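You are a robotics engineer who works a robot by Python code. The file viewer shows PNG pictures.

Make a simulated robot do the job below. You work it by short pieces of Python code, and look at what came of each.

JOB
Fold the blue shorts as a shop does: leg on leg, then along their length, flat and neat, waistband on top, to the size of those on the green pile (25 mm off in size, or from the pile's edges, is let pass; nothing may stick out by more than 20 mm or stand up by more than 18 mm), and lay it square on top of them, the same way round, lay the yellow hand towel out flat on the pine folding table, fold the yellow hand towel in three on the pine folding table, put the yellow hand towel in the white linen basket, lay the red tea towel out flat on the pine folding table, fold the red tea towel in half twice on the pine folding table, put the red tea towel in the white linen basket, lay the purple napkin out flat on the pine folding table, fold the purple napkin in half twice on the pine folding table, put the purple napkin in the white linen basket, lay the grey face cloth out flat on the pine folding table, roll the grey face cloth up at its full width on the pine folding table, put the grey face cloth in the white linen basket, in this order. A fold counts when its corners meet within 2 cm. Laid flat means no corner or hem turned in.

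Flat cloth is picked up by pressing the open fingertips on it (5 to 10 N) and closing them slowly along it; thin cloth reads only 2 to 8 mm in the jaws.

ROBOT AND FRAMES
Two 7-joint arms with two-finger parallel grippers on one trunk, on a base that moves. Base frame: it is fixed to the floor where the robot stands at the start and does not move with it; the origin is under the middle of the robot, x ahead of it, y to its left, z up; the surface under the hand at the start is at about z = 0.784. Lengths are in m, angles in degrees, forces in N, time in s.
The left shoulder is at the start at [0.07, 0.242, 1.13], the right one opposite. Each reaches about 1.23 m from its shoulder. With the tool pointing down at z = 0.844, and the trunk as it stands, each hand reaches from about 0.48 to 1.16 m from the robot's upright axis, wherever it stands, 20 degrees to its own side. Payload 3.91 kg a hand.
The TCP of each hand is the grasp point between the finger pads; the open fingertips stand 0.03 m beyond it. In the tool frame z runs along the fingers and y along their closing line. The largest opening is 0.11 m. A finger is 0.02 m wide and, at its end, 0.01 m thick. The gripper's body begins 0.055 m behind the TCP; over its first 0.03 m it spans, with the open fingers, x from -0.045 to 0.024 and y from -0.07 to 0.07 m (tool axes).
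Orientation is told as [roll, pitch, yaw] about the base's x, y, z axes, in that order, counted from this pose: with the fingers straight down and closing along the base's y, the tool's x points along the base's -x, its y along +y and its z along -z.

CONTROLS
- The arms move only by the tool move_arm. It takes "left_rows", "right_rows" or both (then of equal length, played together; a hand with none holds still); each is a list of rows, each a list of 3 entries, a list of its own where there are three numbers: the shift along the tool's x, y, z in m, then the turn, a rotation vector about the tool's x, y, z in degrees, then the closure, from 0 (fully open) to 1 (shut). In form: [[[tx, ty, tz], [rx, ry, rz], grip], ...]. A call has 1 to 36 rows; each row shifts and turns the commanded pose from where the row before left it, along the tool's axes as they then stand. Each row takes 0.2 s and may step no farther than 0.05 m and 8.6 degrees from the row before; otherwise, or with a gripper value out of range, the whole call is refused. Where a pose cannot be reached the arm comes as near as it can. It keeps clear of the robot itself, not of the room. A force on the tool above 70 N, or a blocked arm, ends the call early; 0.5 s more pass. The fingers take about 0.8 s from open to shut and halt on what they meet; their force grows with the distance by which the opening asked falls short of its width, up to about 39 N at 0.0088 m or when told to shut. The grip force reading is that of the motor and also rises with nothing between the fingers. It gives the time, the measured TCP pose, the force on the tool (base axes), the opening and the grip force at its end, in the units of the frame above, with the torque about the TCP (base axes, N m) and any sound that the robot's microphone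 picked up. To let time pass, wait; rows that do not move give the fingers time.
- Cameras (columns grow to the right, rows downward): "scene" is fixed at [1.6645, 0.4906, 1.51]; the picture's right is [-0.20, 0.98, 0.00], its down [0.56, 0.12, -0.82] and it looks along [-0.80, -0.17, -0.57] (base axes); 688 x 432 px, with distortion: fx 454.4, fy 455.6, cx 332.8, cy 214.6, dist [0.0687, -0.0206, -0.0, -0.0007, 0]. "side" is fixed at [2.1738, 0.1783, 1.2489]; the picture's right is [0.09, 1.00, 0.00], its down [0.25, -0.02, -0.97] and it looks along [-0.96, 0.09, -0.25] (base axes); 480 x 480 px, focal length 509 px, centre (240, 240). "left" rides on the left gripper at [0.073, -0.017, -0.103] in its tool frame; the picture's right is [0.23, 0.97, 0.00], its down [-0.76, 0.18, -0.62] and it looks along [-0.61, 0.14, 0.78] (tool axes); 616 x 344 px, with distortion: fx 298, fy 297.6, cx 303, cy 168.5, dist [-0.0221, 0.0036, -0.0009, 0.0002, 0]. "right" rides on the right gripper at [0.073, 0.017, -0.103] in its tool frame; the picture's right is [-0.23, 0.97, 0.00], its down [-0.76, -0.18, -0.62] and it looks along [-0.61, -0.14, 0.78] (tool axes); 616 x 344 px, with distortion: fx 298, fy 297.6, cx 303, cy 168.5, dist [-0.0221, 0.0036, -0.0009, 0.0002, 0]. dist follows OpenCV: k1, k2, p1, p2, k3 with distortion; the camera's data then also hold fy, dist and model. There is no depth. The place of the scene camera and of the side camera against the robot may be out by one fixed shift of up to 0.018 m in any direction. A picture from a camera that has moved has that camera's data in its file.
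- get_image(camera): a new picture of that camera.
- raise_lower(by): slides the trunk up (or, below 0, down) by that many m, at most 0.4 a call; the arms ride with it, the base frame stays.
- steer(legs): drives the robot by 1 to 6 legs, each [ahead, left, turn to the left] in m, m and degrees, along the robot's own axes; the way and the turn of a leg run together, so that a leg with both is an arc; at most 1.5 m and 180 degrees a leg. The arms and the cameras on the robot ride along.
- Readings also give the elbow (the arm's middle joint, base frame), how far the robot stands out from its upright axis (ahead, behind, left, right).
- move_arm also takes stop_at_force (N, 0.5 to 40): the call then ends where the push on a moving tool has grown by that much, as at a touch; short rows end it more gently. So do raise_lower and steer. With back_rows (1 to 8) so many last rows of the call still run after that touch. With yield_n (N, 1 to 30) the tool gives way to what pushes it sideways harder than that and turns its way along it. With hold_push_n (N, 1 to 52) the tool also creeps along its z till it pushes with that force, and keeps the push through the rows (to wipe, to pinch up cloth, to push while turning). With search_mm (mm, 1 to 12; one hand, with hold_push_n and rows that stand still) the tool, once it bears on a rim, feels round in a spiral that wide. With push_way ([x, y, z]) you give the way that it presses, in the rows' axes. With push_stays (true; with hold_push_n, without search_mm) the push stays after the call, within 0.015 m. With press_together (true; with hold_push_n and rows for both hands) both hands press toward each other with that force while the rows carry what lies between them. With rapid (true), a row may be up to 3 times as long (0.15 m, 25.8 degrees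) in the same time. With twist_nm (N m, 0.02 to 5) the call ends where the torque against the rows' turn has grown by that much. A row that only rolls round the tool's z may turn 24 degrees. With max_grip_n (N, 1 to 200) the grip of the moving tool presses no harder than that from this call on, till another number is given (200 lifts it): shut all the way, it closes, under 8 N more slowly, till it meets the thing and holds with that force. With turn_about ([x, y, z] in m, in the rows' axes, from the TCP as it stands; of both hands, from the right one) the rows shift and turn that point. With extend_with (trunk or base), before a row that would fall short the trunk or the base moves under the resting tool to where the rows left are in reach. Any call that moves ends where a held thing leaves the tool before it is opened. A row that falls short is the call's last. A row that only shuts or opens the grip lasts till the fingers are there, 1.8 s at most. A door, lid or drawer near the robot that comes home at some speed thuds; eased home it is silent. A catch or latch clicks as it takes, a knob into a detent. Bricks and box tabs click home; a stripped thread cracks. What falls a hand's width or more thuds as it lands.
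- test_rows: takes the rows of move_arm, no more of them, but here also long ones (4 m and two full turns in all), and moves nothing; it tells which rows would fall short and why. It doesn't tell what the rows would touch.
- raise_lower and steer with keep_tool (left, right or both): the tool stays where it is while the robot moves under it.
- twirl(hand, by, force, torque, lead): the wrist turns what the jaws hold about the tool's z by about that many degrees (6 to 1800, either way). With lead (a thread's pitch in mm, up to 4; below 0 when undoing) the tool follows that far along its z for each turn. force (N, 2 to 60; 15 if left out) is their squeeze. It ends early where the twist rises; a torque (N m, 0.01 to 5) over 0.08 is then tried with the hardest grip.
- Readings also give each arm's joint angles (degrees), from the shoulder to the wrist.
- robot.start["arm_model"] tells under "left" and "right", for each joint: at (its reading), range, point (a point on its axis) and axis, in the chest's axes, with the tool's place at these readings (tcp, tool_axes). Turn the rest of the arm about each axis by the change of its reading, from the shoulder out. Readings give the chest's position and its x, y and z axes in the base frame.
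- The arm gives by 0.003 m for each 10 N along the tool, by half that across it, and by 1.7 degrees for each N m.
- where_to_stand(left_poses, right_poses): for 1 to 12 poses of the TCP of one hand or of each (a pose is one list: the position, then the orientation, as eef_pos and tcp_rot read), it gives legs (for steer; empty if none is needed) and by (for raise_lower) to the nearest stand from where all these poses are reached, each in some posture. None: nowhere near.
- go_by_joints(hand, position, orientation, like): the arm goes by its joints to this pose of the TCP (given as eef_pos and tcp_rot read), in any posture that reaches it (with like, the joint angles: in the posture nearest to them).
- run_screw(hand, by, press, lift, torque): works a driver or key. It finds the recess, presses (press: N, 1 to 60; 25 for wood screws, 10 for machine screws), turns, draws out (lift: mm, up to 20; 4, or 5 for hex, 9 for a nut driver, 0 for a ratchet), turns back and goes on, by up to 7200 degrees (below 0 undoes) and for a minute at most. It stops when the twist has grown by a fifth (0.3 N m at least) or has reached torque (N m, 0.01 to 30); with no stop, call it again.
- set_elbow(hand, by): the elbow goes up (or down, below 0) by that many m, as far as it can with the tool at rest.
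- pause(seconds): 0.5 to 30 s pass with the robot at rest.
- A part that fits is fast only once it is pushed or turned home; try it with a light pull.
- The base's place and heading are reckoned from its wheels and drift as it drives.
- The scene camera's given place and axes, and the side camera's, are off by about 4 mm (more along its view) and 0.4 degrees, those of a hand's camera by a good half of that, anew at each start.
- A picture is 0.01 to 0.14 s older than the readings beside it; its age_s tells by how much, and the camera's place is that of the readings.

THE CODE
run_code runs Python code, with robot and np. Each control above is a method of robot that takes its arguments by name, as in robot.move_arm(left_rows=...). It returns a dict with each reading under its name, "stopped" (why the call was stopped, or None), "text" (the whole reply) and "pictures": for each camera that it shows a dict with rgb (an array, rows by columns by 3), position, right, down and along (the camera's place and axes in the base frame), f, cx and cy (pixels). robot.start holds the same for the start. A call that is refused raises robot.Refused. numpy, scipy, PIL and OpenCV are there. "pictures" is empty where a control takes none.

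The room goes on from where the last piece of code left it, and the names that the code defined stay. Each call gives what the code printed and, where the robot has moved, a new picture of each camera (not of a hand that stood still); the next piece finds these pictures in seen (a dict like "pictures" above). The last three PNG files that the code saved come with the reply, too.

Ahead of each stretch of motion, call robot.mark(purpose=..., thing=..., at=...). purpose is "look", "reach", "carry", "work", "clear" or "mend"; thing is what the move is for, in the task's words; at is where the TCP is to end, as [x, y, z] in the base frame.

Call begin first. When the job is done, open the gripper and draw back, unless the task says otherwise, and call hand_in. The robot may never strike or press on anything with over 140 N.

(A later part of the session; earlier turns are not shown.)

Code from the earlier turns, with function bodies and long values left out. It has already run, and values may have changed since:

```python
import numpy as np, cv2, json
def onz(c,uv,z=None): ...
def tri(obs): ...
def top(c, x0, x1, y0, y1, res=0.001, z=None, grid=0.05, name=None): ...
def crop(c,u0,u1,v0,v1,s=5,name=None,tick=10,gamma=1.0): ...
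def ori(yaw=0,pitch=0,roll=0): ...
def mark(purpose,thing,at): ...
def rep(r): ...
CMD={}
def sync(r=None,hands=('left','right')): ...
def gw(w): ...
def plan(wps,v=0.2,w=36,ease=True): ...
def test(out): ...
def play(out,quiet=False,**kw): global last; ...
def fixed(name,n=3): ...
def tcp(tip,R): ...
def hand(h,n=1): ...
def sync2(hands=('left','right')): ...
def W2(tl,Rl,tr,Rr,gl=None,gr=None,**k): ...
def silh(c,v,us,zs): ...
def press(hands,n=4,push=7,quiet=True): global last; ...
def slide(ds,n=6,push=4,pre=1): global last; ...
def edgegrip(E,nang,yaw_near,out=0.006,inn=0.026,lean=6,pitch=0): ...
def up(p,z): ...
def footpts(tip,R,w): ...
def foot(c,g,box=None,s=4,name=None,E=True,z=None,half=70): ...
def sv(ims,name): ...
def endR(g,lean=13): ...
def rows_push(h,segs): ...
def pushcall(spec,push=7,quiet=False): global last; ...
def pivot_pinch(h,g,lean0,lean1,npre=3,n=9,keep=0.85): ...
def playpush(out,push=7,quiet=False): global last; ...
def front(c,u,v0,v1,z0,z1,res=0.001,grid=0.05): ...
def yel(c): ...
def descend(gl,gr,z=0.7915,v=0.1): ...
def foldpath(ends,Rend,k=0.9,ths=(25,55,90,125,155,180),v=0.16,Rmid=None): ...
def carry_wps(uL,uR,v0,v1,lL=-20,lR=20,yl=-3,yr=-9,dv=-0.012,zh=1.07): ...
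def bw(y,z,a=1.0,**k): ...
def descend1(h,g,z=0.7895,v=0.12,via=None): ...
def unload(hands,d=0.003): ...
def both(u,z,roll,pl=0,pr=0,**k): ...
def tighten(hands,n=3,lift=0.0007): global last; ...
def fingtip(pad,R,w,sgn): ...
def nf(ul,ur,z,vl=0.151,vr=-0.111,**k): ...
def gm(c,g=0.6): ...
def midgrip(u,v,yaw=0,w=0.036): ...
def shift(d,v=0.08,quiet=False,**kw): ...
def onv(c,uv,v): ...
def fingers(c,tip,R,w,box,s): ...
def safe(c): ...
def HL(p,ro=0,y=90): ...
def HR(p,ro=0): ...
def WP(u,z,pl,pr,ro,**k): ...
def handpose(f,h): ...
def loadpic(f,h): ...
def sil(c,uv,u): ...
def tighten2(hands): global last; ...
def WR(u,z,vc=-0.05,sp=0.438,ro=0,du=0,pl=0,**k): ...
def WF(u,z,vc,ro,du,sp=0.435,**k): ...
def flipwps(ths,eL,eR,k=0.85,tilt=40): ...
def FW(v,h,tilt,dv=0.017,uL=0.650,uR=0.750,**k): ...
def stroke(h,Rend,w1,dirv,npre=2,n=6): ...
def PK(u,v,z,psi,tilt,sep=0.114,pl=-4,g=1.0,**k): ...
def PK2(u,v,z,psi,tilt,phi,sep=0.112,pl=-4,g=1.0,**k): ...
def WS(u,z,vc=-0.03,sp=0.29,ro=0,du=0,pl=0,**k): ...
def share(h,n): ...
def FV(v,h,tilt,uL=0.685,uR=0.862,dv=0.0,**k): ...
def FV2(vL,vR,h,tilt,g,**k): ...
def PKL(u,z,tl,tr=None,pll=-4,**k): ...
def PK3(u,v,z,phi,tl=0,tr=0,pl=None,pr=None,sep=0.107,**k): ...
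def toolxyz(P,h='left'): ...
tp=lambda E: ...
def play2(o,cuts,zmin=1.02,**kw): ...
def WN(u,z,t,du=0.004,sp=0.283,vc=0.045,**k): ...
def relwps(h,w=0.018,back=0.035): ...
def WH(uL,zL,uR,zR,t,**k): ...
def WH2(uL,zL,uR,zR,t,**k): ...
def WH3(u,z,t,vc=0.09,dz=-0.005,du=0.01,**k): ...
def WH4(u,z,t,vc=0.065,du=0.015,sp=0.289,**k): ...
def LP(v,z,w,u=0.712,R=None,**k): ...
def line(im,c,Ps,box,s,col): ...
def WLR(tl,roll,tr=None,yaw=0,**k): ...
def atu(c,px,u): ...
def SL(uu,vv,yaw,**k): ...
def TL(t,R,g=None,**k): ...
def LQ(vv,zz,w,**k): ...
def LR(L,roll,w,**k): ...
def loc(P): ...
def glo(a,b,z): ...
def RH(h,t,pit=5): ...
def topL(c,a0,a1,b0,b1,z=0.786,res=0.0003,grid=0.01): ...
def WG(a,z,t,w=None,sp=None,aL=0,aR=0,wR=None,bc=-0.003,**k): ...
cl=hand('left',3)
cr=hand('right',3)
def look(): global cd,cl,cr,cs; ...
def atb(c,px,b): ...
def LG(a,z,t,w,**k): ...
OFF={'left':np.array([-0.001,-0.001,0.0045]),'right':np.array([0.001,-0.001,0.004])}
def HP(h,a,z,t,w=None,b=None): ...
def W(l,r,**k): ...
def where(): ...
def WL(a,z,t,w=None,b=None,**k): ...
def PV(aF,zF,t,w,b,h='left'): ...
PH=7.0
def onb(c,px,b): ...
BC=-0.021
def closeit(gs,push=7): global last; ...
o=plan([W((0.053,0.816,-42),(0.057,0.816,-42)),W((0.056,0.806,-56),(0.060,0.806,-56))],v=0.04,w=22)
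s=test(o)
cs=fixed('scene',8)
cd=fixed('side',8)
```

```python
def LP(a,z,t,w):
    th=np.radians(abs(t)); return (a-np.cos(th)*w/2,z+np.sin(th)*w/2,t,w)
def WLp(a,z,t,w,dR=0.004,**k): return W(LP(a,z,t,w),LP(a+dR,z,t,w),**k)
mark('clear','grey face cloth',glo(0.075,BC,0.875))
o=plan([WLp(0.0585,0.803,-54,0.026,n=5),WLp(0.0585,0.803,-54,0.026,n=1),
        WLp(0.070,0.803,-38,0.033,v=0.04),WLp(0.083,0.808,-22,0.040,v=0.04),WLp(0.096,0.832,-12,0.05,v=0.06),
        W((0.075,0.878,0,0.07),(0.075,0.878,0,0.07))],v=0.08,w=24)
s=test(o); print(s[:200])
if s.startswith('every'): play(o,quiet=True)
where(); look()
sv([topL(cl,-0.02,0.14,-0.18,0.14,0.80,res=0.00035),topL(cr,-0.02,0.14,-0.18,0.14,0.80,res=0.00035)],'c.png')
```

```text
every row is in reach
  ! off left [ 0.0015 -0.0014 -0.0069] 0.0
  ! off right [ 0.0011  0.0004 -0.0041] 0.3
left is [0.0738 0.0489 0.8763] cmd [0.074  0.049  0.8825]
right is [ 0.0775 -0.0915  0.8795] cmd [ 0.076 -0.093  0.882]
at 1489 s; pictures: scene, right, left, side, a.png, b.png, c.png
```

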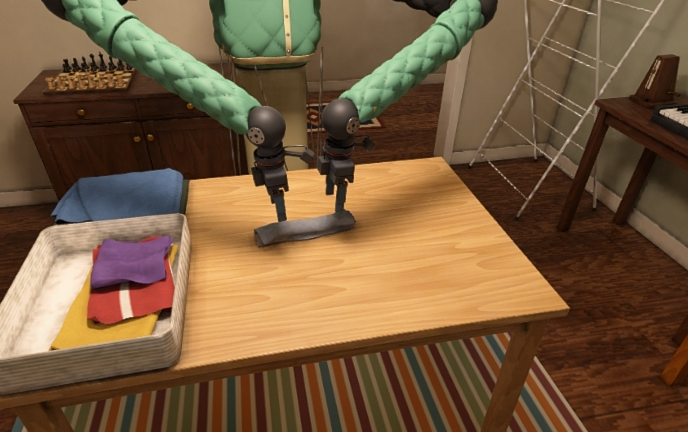

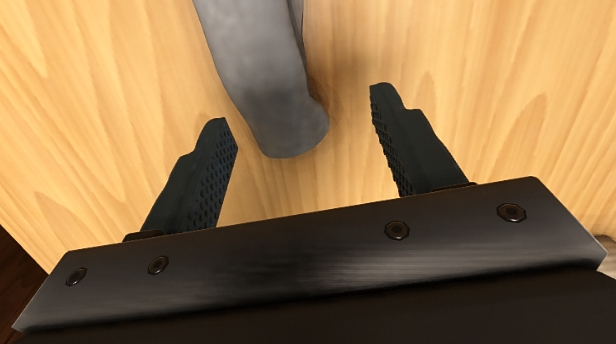

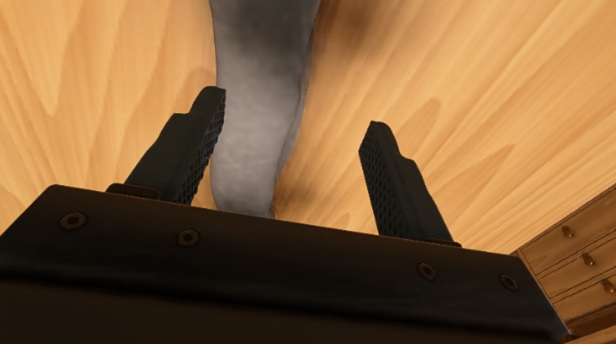

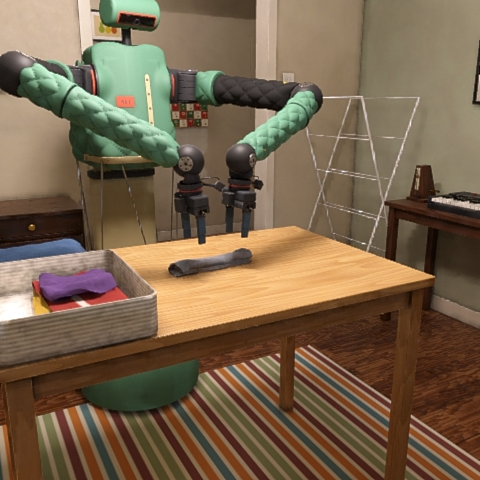

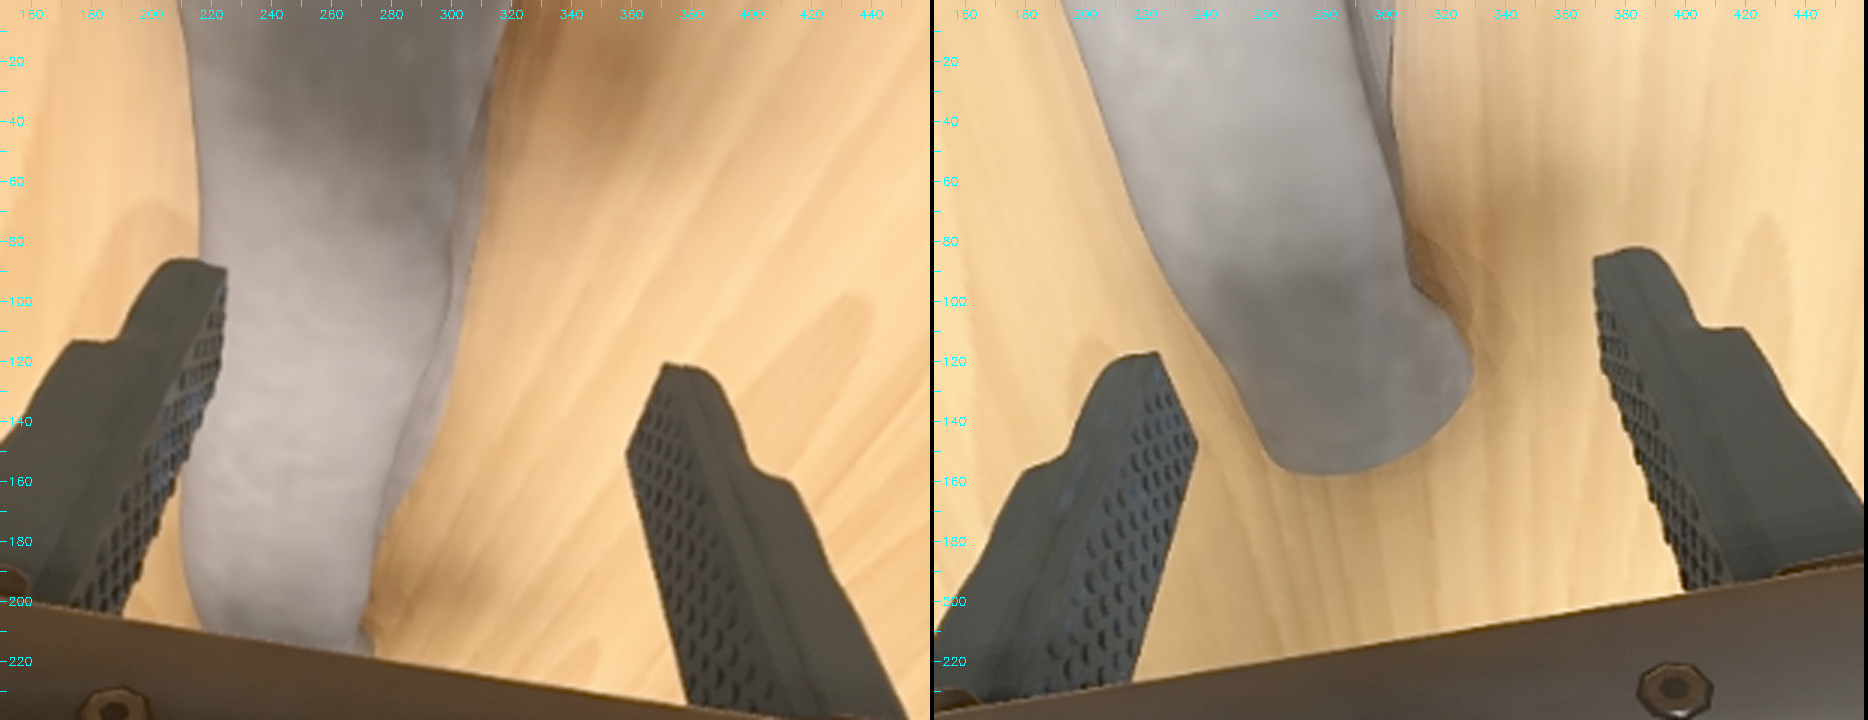

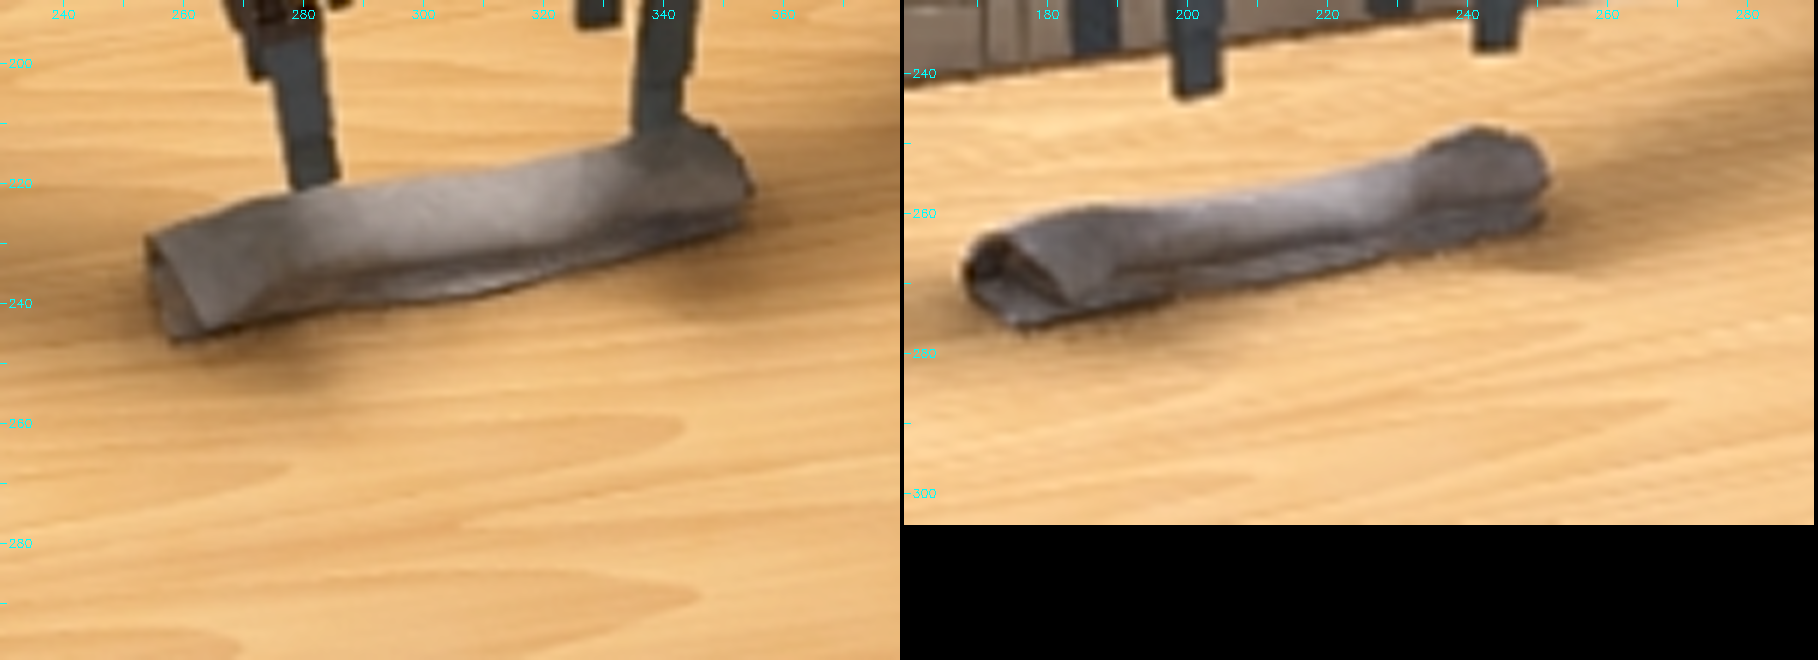

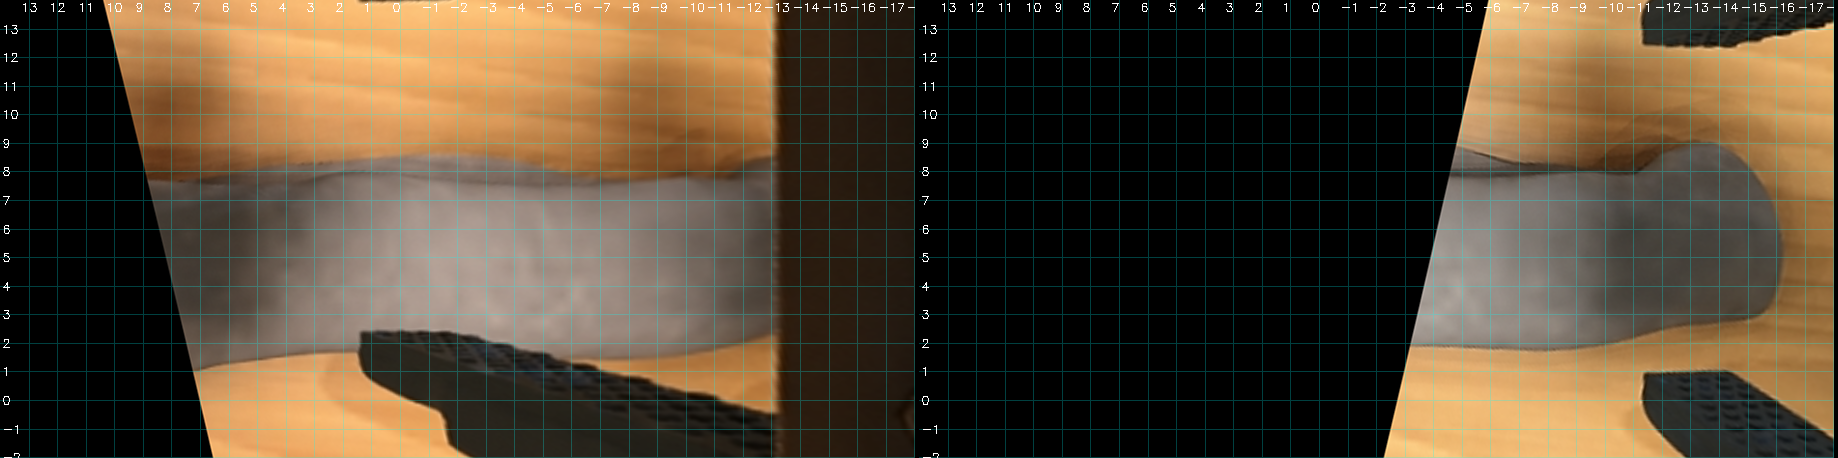

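```python
print(OFF)
cs=fixed('scene',8); cd=fixed('side',8)
sv([crop(cs,0,200,200,400,5,gamma=0.9)],'a.png')
sv([top(cs,0.72,1.18,-0.70,-0.30,z=0.79,res=0.0005),top(cs,0.72,1.18,-0.70,-0.30,z=0.873,res=0.0005)],'b.png')
```

```text
{'left': array([-0.001 , -0.001 ,  0.0045]), 'right': array([ 0.001, -0.001,  0.004])}
at 1489 s; pictures: a.png, b.png
```

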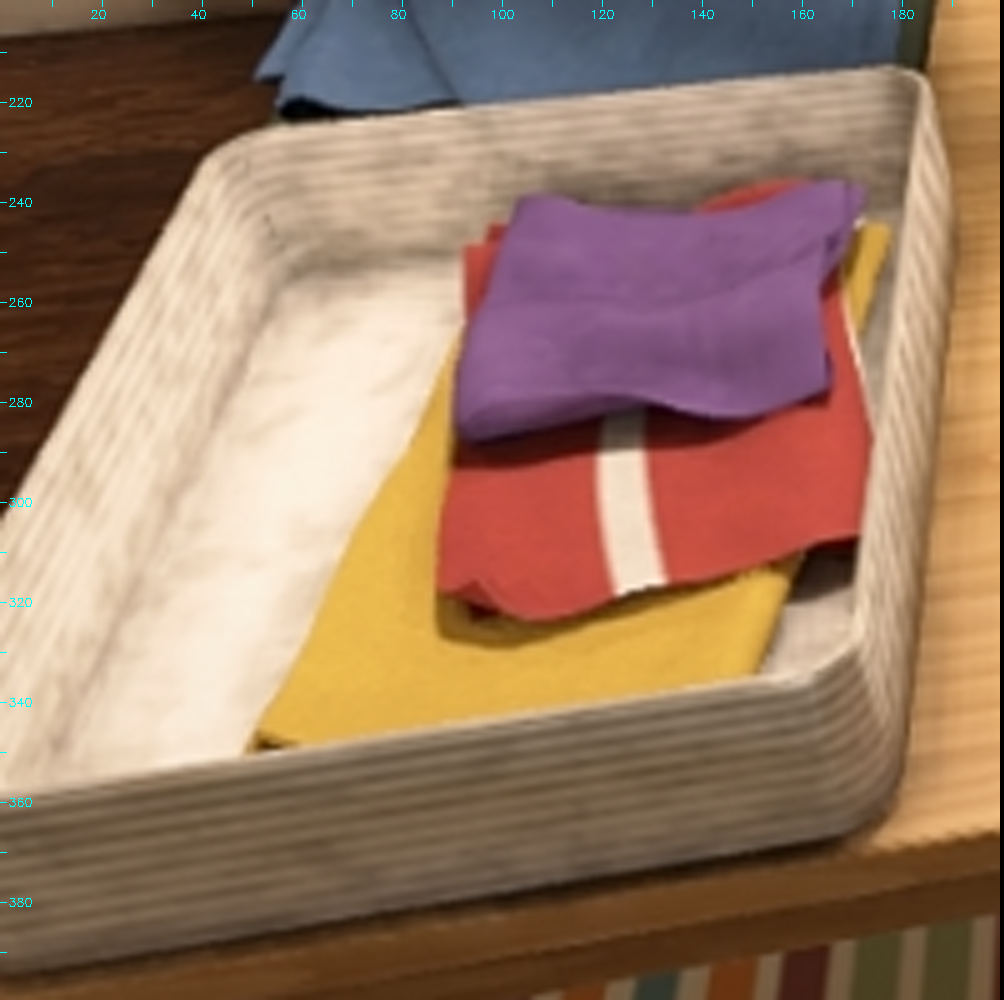

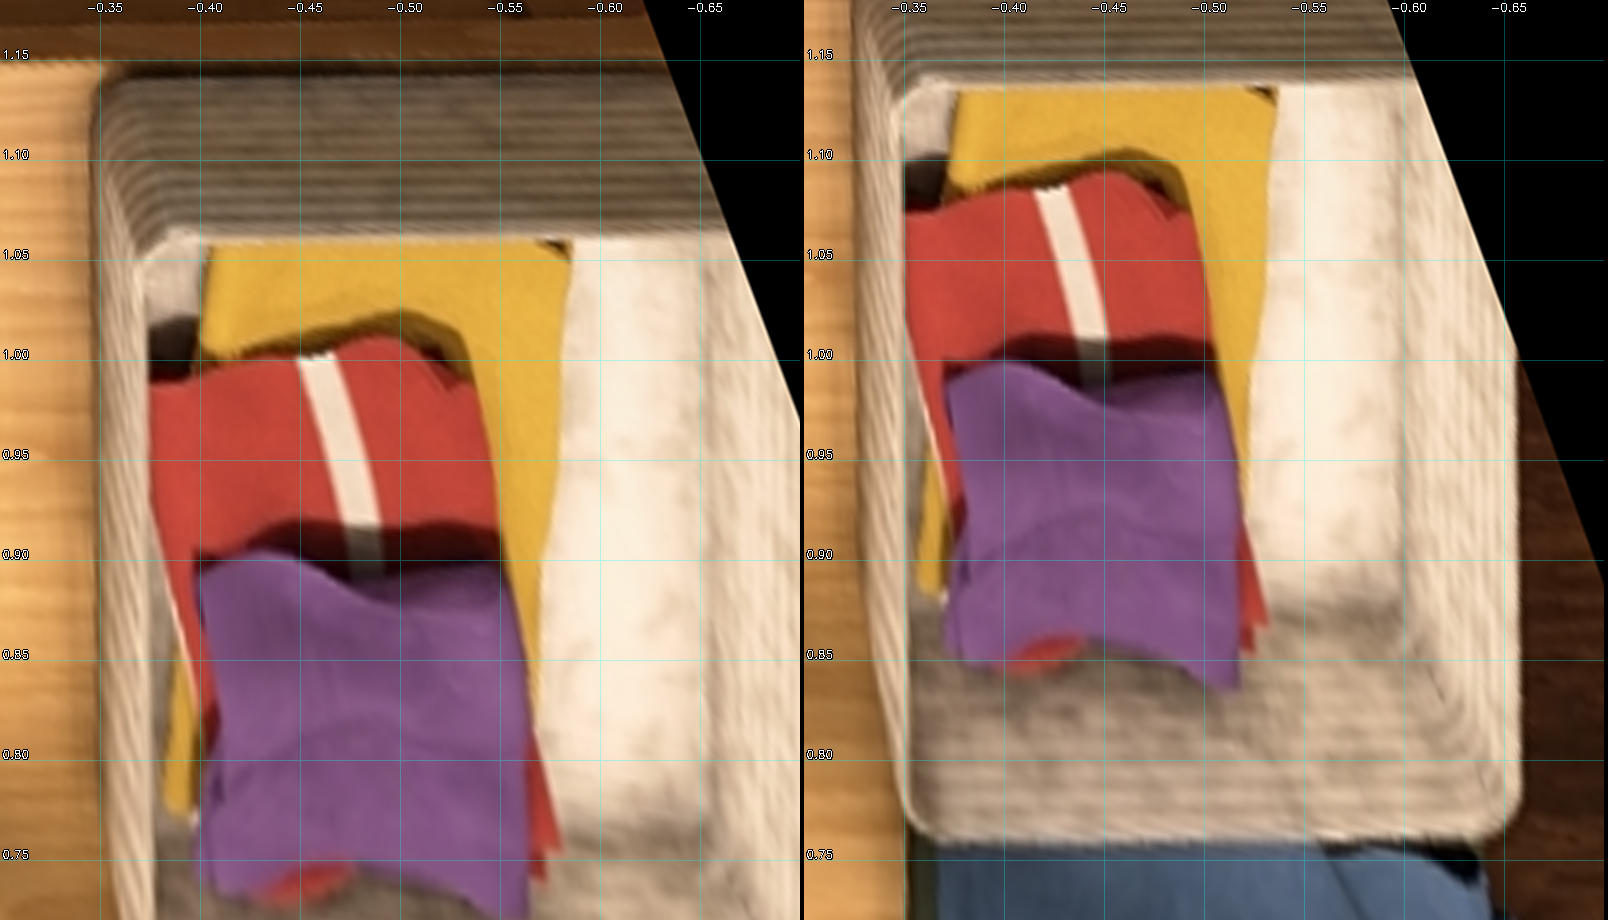

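```python
Rg=ori(-90+PH,0,0)
def TR(t,R,g=None,**k): return dict(right=(tcp(t,R),R,g),**k)
pg=glo(0.0525,-0.023,0.0)
mark('reach','grey face cloth',pg+[0,0,0.815])
RL1=ori(-70,0,0); RL2=ori(-45,0,0)
wp=[W2(np.array([0.73,0.10,0.92]),ori(-80,-2,0),glo(0.066,-0.075,0.878),ori(-90+PH,3,0),gw(0.08),gw(0.08)),
    W2(np.array([0.66,0.19,0.96]),RL1,pg+[0,0,0.852],Rg,gw(0.09),gw(0.088)),
    W2(np.array([0.60,0.25,0.99]),RL2,pg+[0,0,0.7945],Rg,gw(0.10),gw(0.088),v=0.12)]
o=plan(wp,v=0.2,w=36)
s=test(o); print(s[:200])
if s.startswith('every'):
    play(o); where()
cr=hand('right',3); cs=fixed('scene',4); cd=fixed('side',4)
sv([crop(cr,100,520,0,260,3,gamma=0.6)],'a.png'); sv([crop(cs,230,380,190,300,6,gamma=0.8),crop(cd,160,290,230,305,7,gamma=0.8)],'b.png')
```

```text
every row is in reach
t 1493.4 stopped: None
L [0.6005 0.2488 1.013 ] ypr [-44.9   0.    0.2] F [ 0.1 -0.   0.6] w 0.0996 g 0.1 q [95, 64, -109, 122, 84, -77, 13] elb [0.32 0.64 1.32]
R [ 0.7699 -0.0651  0.8218] ypr [-82.7  -0.2  -0.1] F [ 0.3  1.1 -0.5] w 0.0875 g 0.2 q [88, 17, -121, 84, -89, 58, -29] elb [ 0.58 -0.45  1.27]
chest [-0.022 -0.074  1.311]
  > left joints allow a turn about the tool's z of: [180.0, -160.0]
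  > right joints allow a turn about the tool's z of: [200.0, -140.0]
  > stops so far: 2
  ! off left [ 0.0005 -0.0012 -0.007 ] 0.2
  ! off right [-0.0003 -0.0006 -0.0027] 0.4
left is [-0.0787  0.308   0.9829] cmd [-0.0781  0.3098  0.99  ]
right is [ 0.0525 -0.0229  0.7904] cmd [ 0.0525 -0.023   0.7945]
at 1493 s; pictures: scene, right, left, side, a.png, b.png
```

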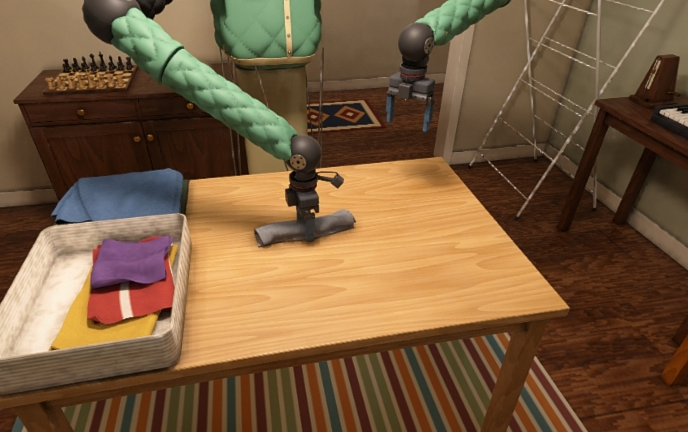

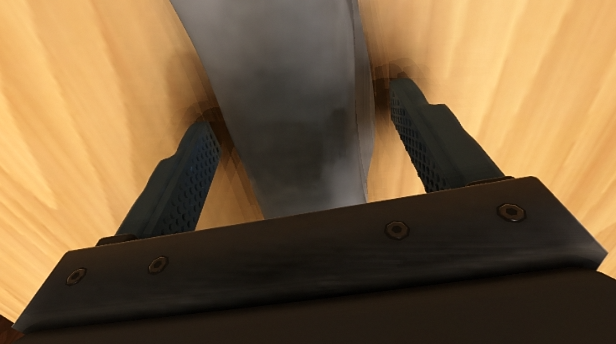

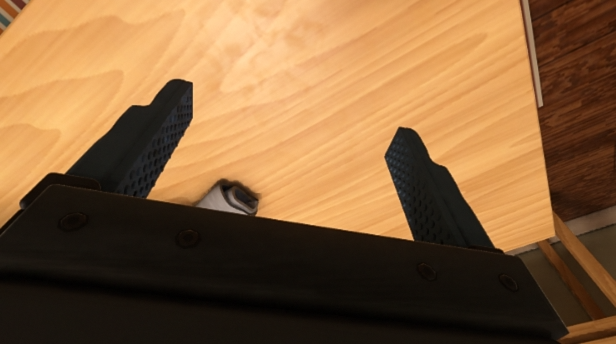

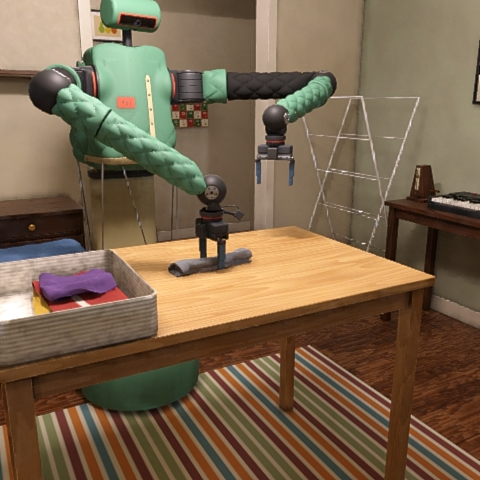

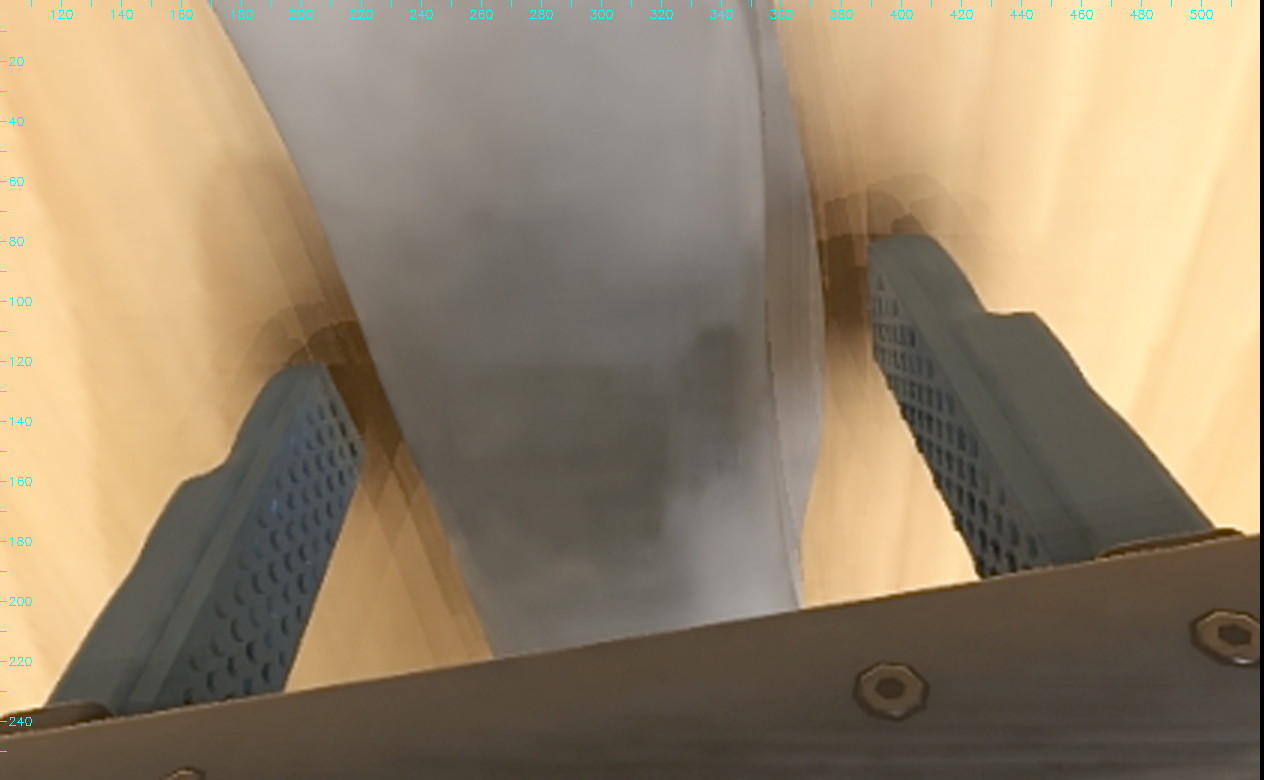

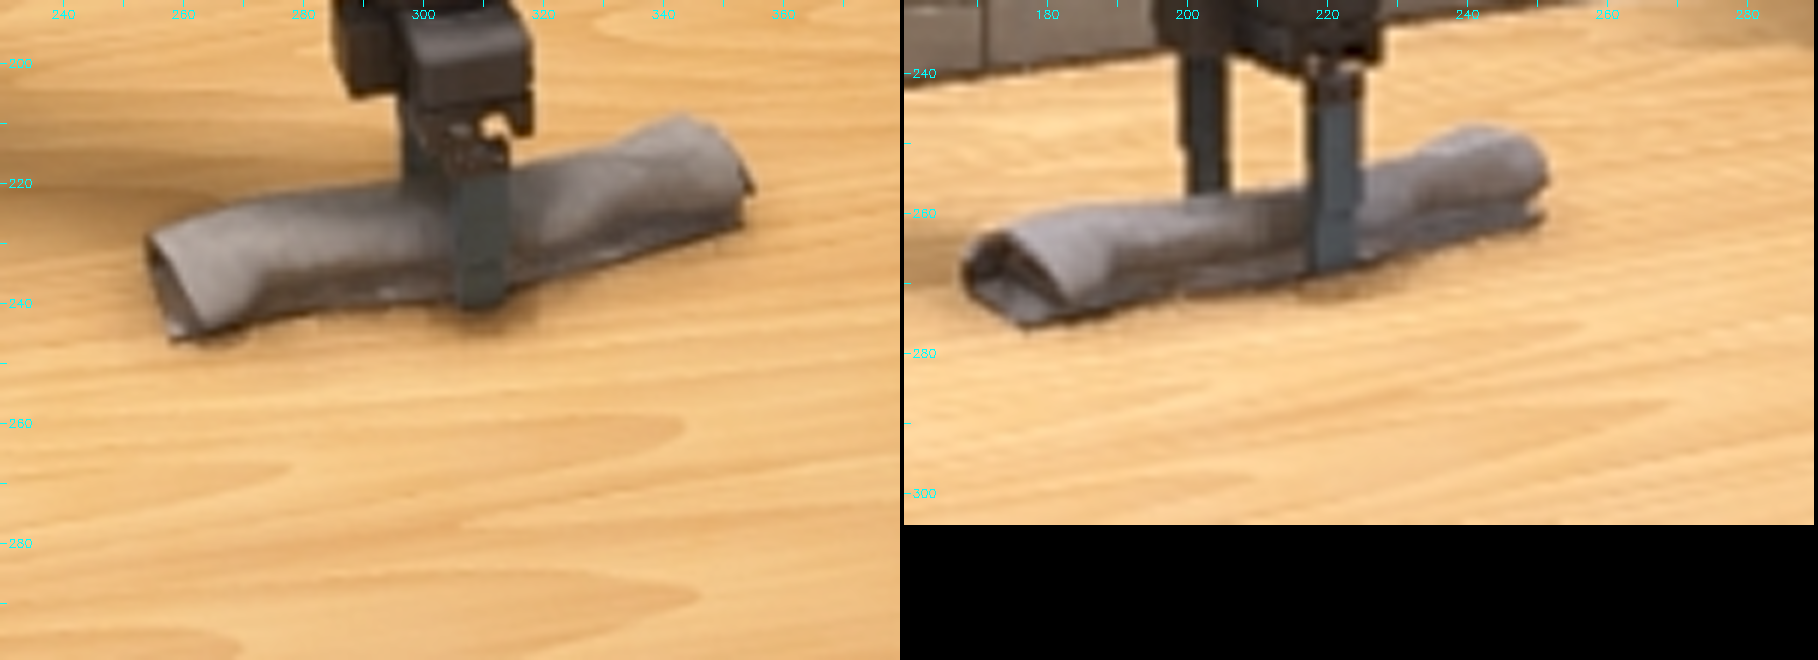

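```python
cl=hand('left',10)
sv([crop(cl,185,275,165,225,14,gamma=0.55,tick=5)],'a.png')
for px in ((219,181),(238,182),(258,200),(255,214)): print(px,onb(cl,px,0.105).round(3))
```

```text
(219, 181) [0.    0.105 0.813]
(238, 182) [0.03  0.105 0.789]
(258, 200) [0.072 0.105 0.793]
(255, 214) [0.071 0.105 0.822]
at 1493 s; pictures: a.png
```

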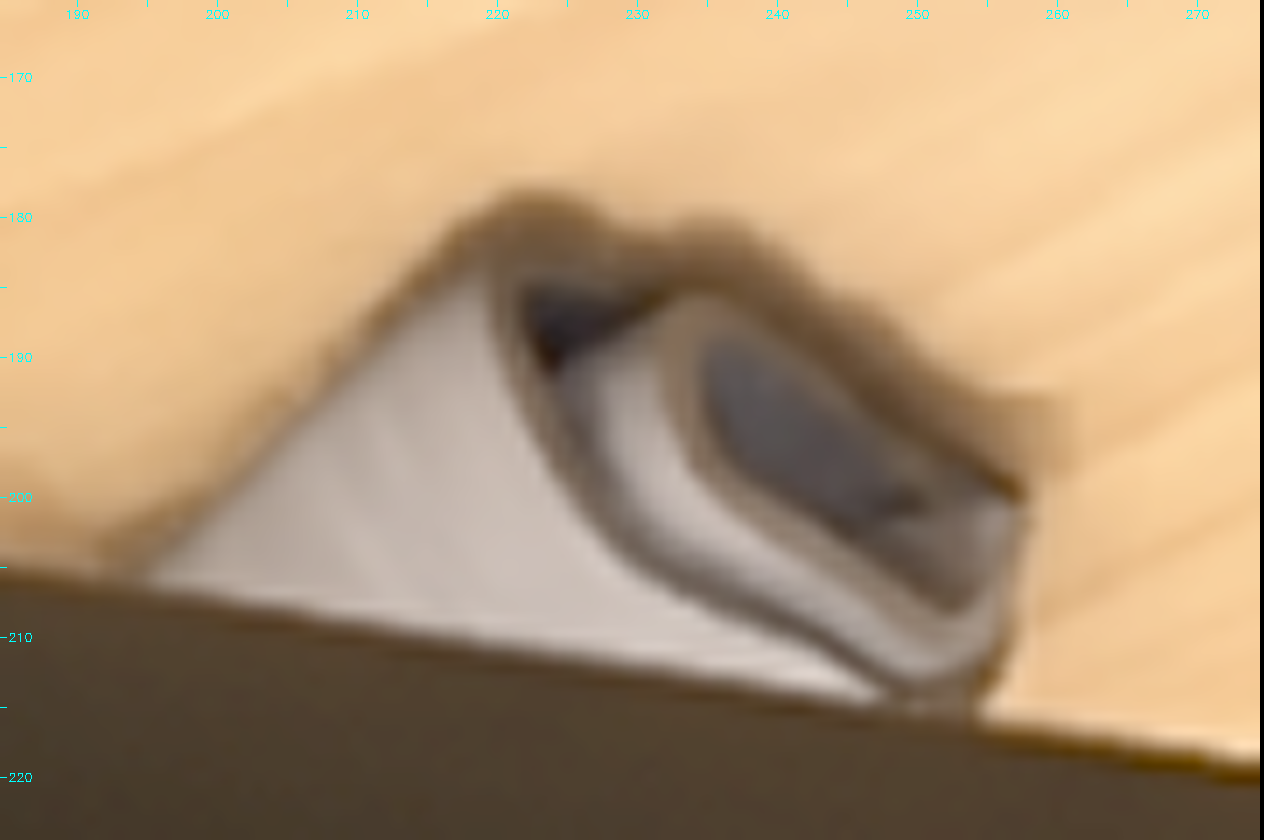

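```python
mark('reach','grey face cloth',pg+[0,0,0.815])
press(['right'],n=4,push=3)
gs=[gw(0.07),gw(0.058),gw(0.046),gw(0.035),gw(0.026),1,1,1]
r=robot.move_arm(right_rows=[[[0,0,0],[0,0,0],float(g)] for g in gs],hold_push_n=2,max_grip_n=10); last=r
sync(r,['right']); CMD['right'][2]=1.0; rep(r); where()
def lookR():
    global cr,cs,cd,cl
    cr=hand('right',3); cs=fixed('scene',4); cd=fixed('side',4); cl=hand('left',4)
    sv([crop(cr,100,520,0,260,3,gamma=0.6),crop(cl,175,285,150,230,6,gamma=0.55)],'a.png'); sv([crop(cs,230,380,170,300,6,gamma=0.8),crop(cd,160,290,210,305,7,gamma=0.8)],'b.png')
lookR()
```

```text
[('right', array([ 0.7706, -0.0643,  0.7866]), array([-0.1, -0.8, -0.3]))]
t 1501.4 stopped: None
L [0.6001 0.2486 1.0133] ypr [-44.9   0.    0.2] F [-0.2 -0.1 -0.1] w 0.0996 g 0.1 q [95, 64, -109, 122, 84, -77, 13] elb [0.32 0.64 1.32]
R [ 0.7693 -0.0642  0.8152] ypr [-82.9  -0.4   0. ] F [ 0.4 -0.6  1.4] w 0.0253 g 8.4 q [87, 17, -121, 84, -89, 58, -29] elb [ 0.58 -0.44  1.26]
chest [-0.023 -0.074  1.311]
  > right joints allow a turn about the tool's z of: [200.0, -140.0]
  > stops so far: 2
left is [-0.0792  0.3079  0.9832] cmd [-0.0781  0.3098  0.99  ]
right is [ 0.0525 -0.0226  0.7851] cmd [ 0.0516 -0.0228  0.7852]
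at 1501 s; pictures: scene, right, side, a.png, b.png
```

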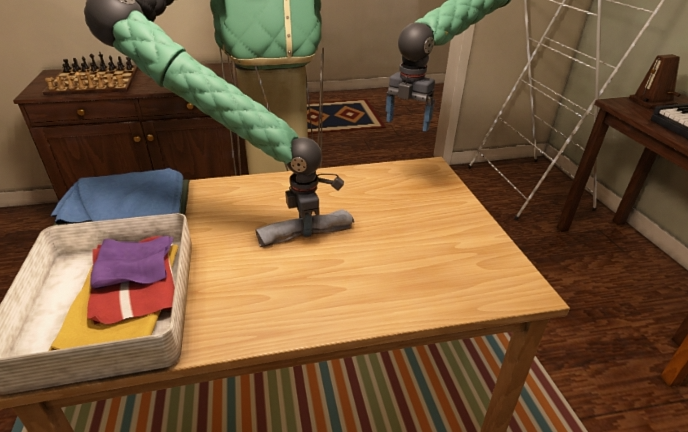

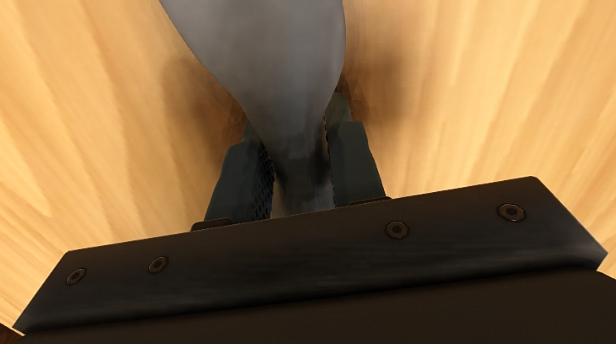

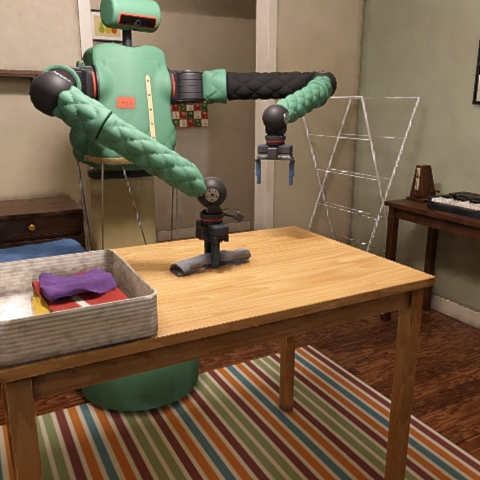

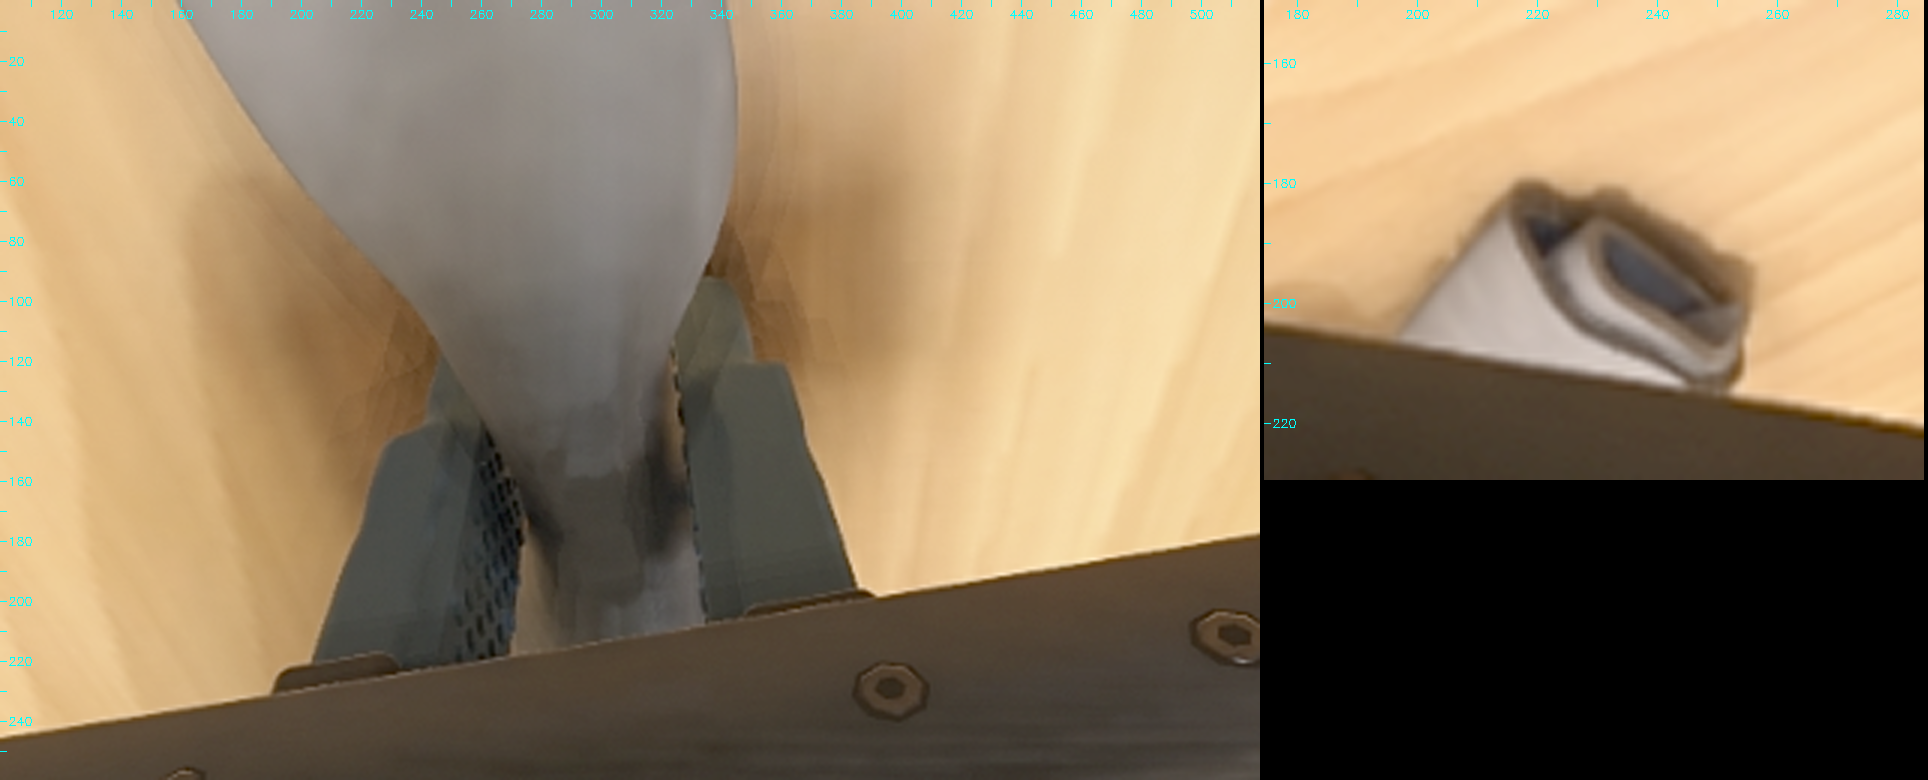

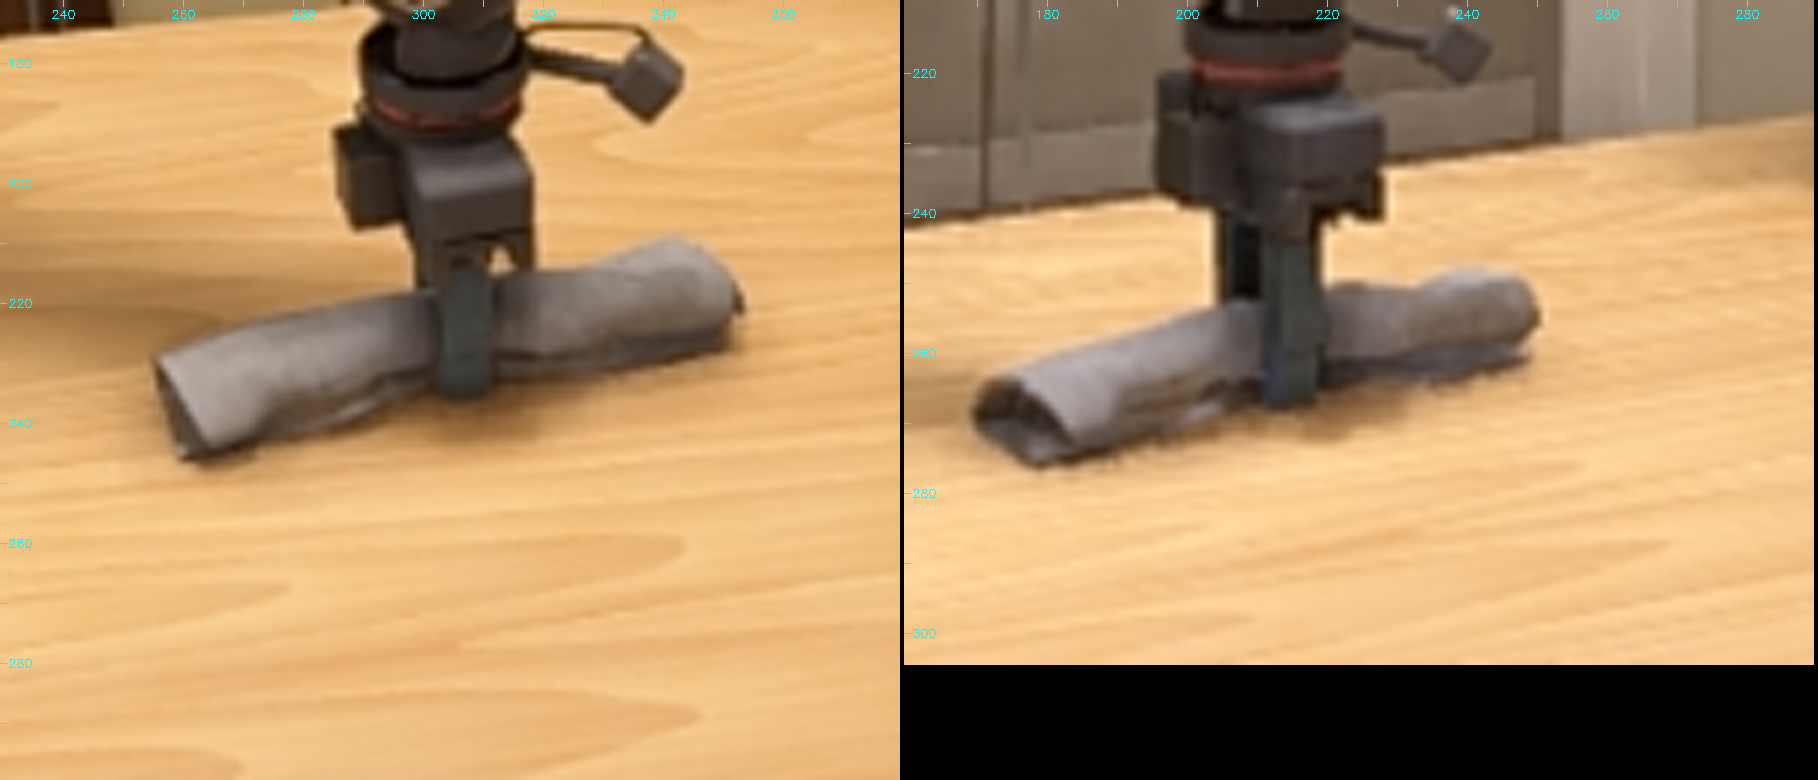

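```python
sync2(['right'])
mark('carry','grey face cloth',np.array([0.79,-0.11,0.92]))
o=plan([TR(pg+[0,0,0.82],Rg,None,v=0.07),TR(np.array([0.79,-0.10,0.895]),ori(-74,0,0))],v=0.12,w=25)
s=test(o); print(s[:200])
if s.startswith('every'): play(o)
cr=hand('right',3); cs=fixed('scene',4); cd=fixed('side',4); cl=hand('left',4)
sv([crop(cs,220,370,160,270,6,gamma=0.8),crop(cd,145,275,195,290,7,gamma=0.8)],'b.png')
```

```text
every row is in reach
t 1503.4 stopped: None
L [0.6001 0.2487 1.0135] ypr [-44.9   0.    0.2] F [ 0.2 -0.4  0.9] w 0.0996 g 0.1 q [95, 64, -109, 122, 84, -77, 13] elb [0.32 0.64 1.32]
R [ 0.7897 -0.1003  0.9237] ypr [-74.    0.1  -0.2] F [-0.1 -0.4 -0.2] w 0.0204 g 7.0 q [94, 22, -118, 88, -84, 63, -42] elb [ 0.57 -0.49  1.33]
chest [-0.021 -0.076  1.309]
  > right joints allow a turn about the tool's z of: [220.0, -130.0]
  > stops so far: 2
at 1504 s; pictures: scene, right, side, b.png
```

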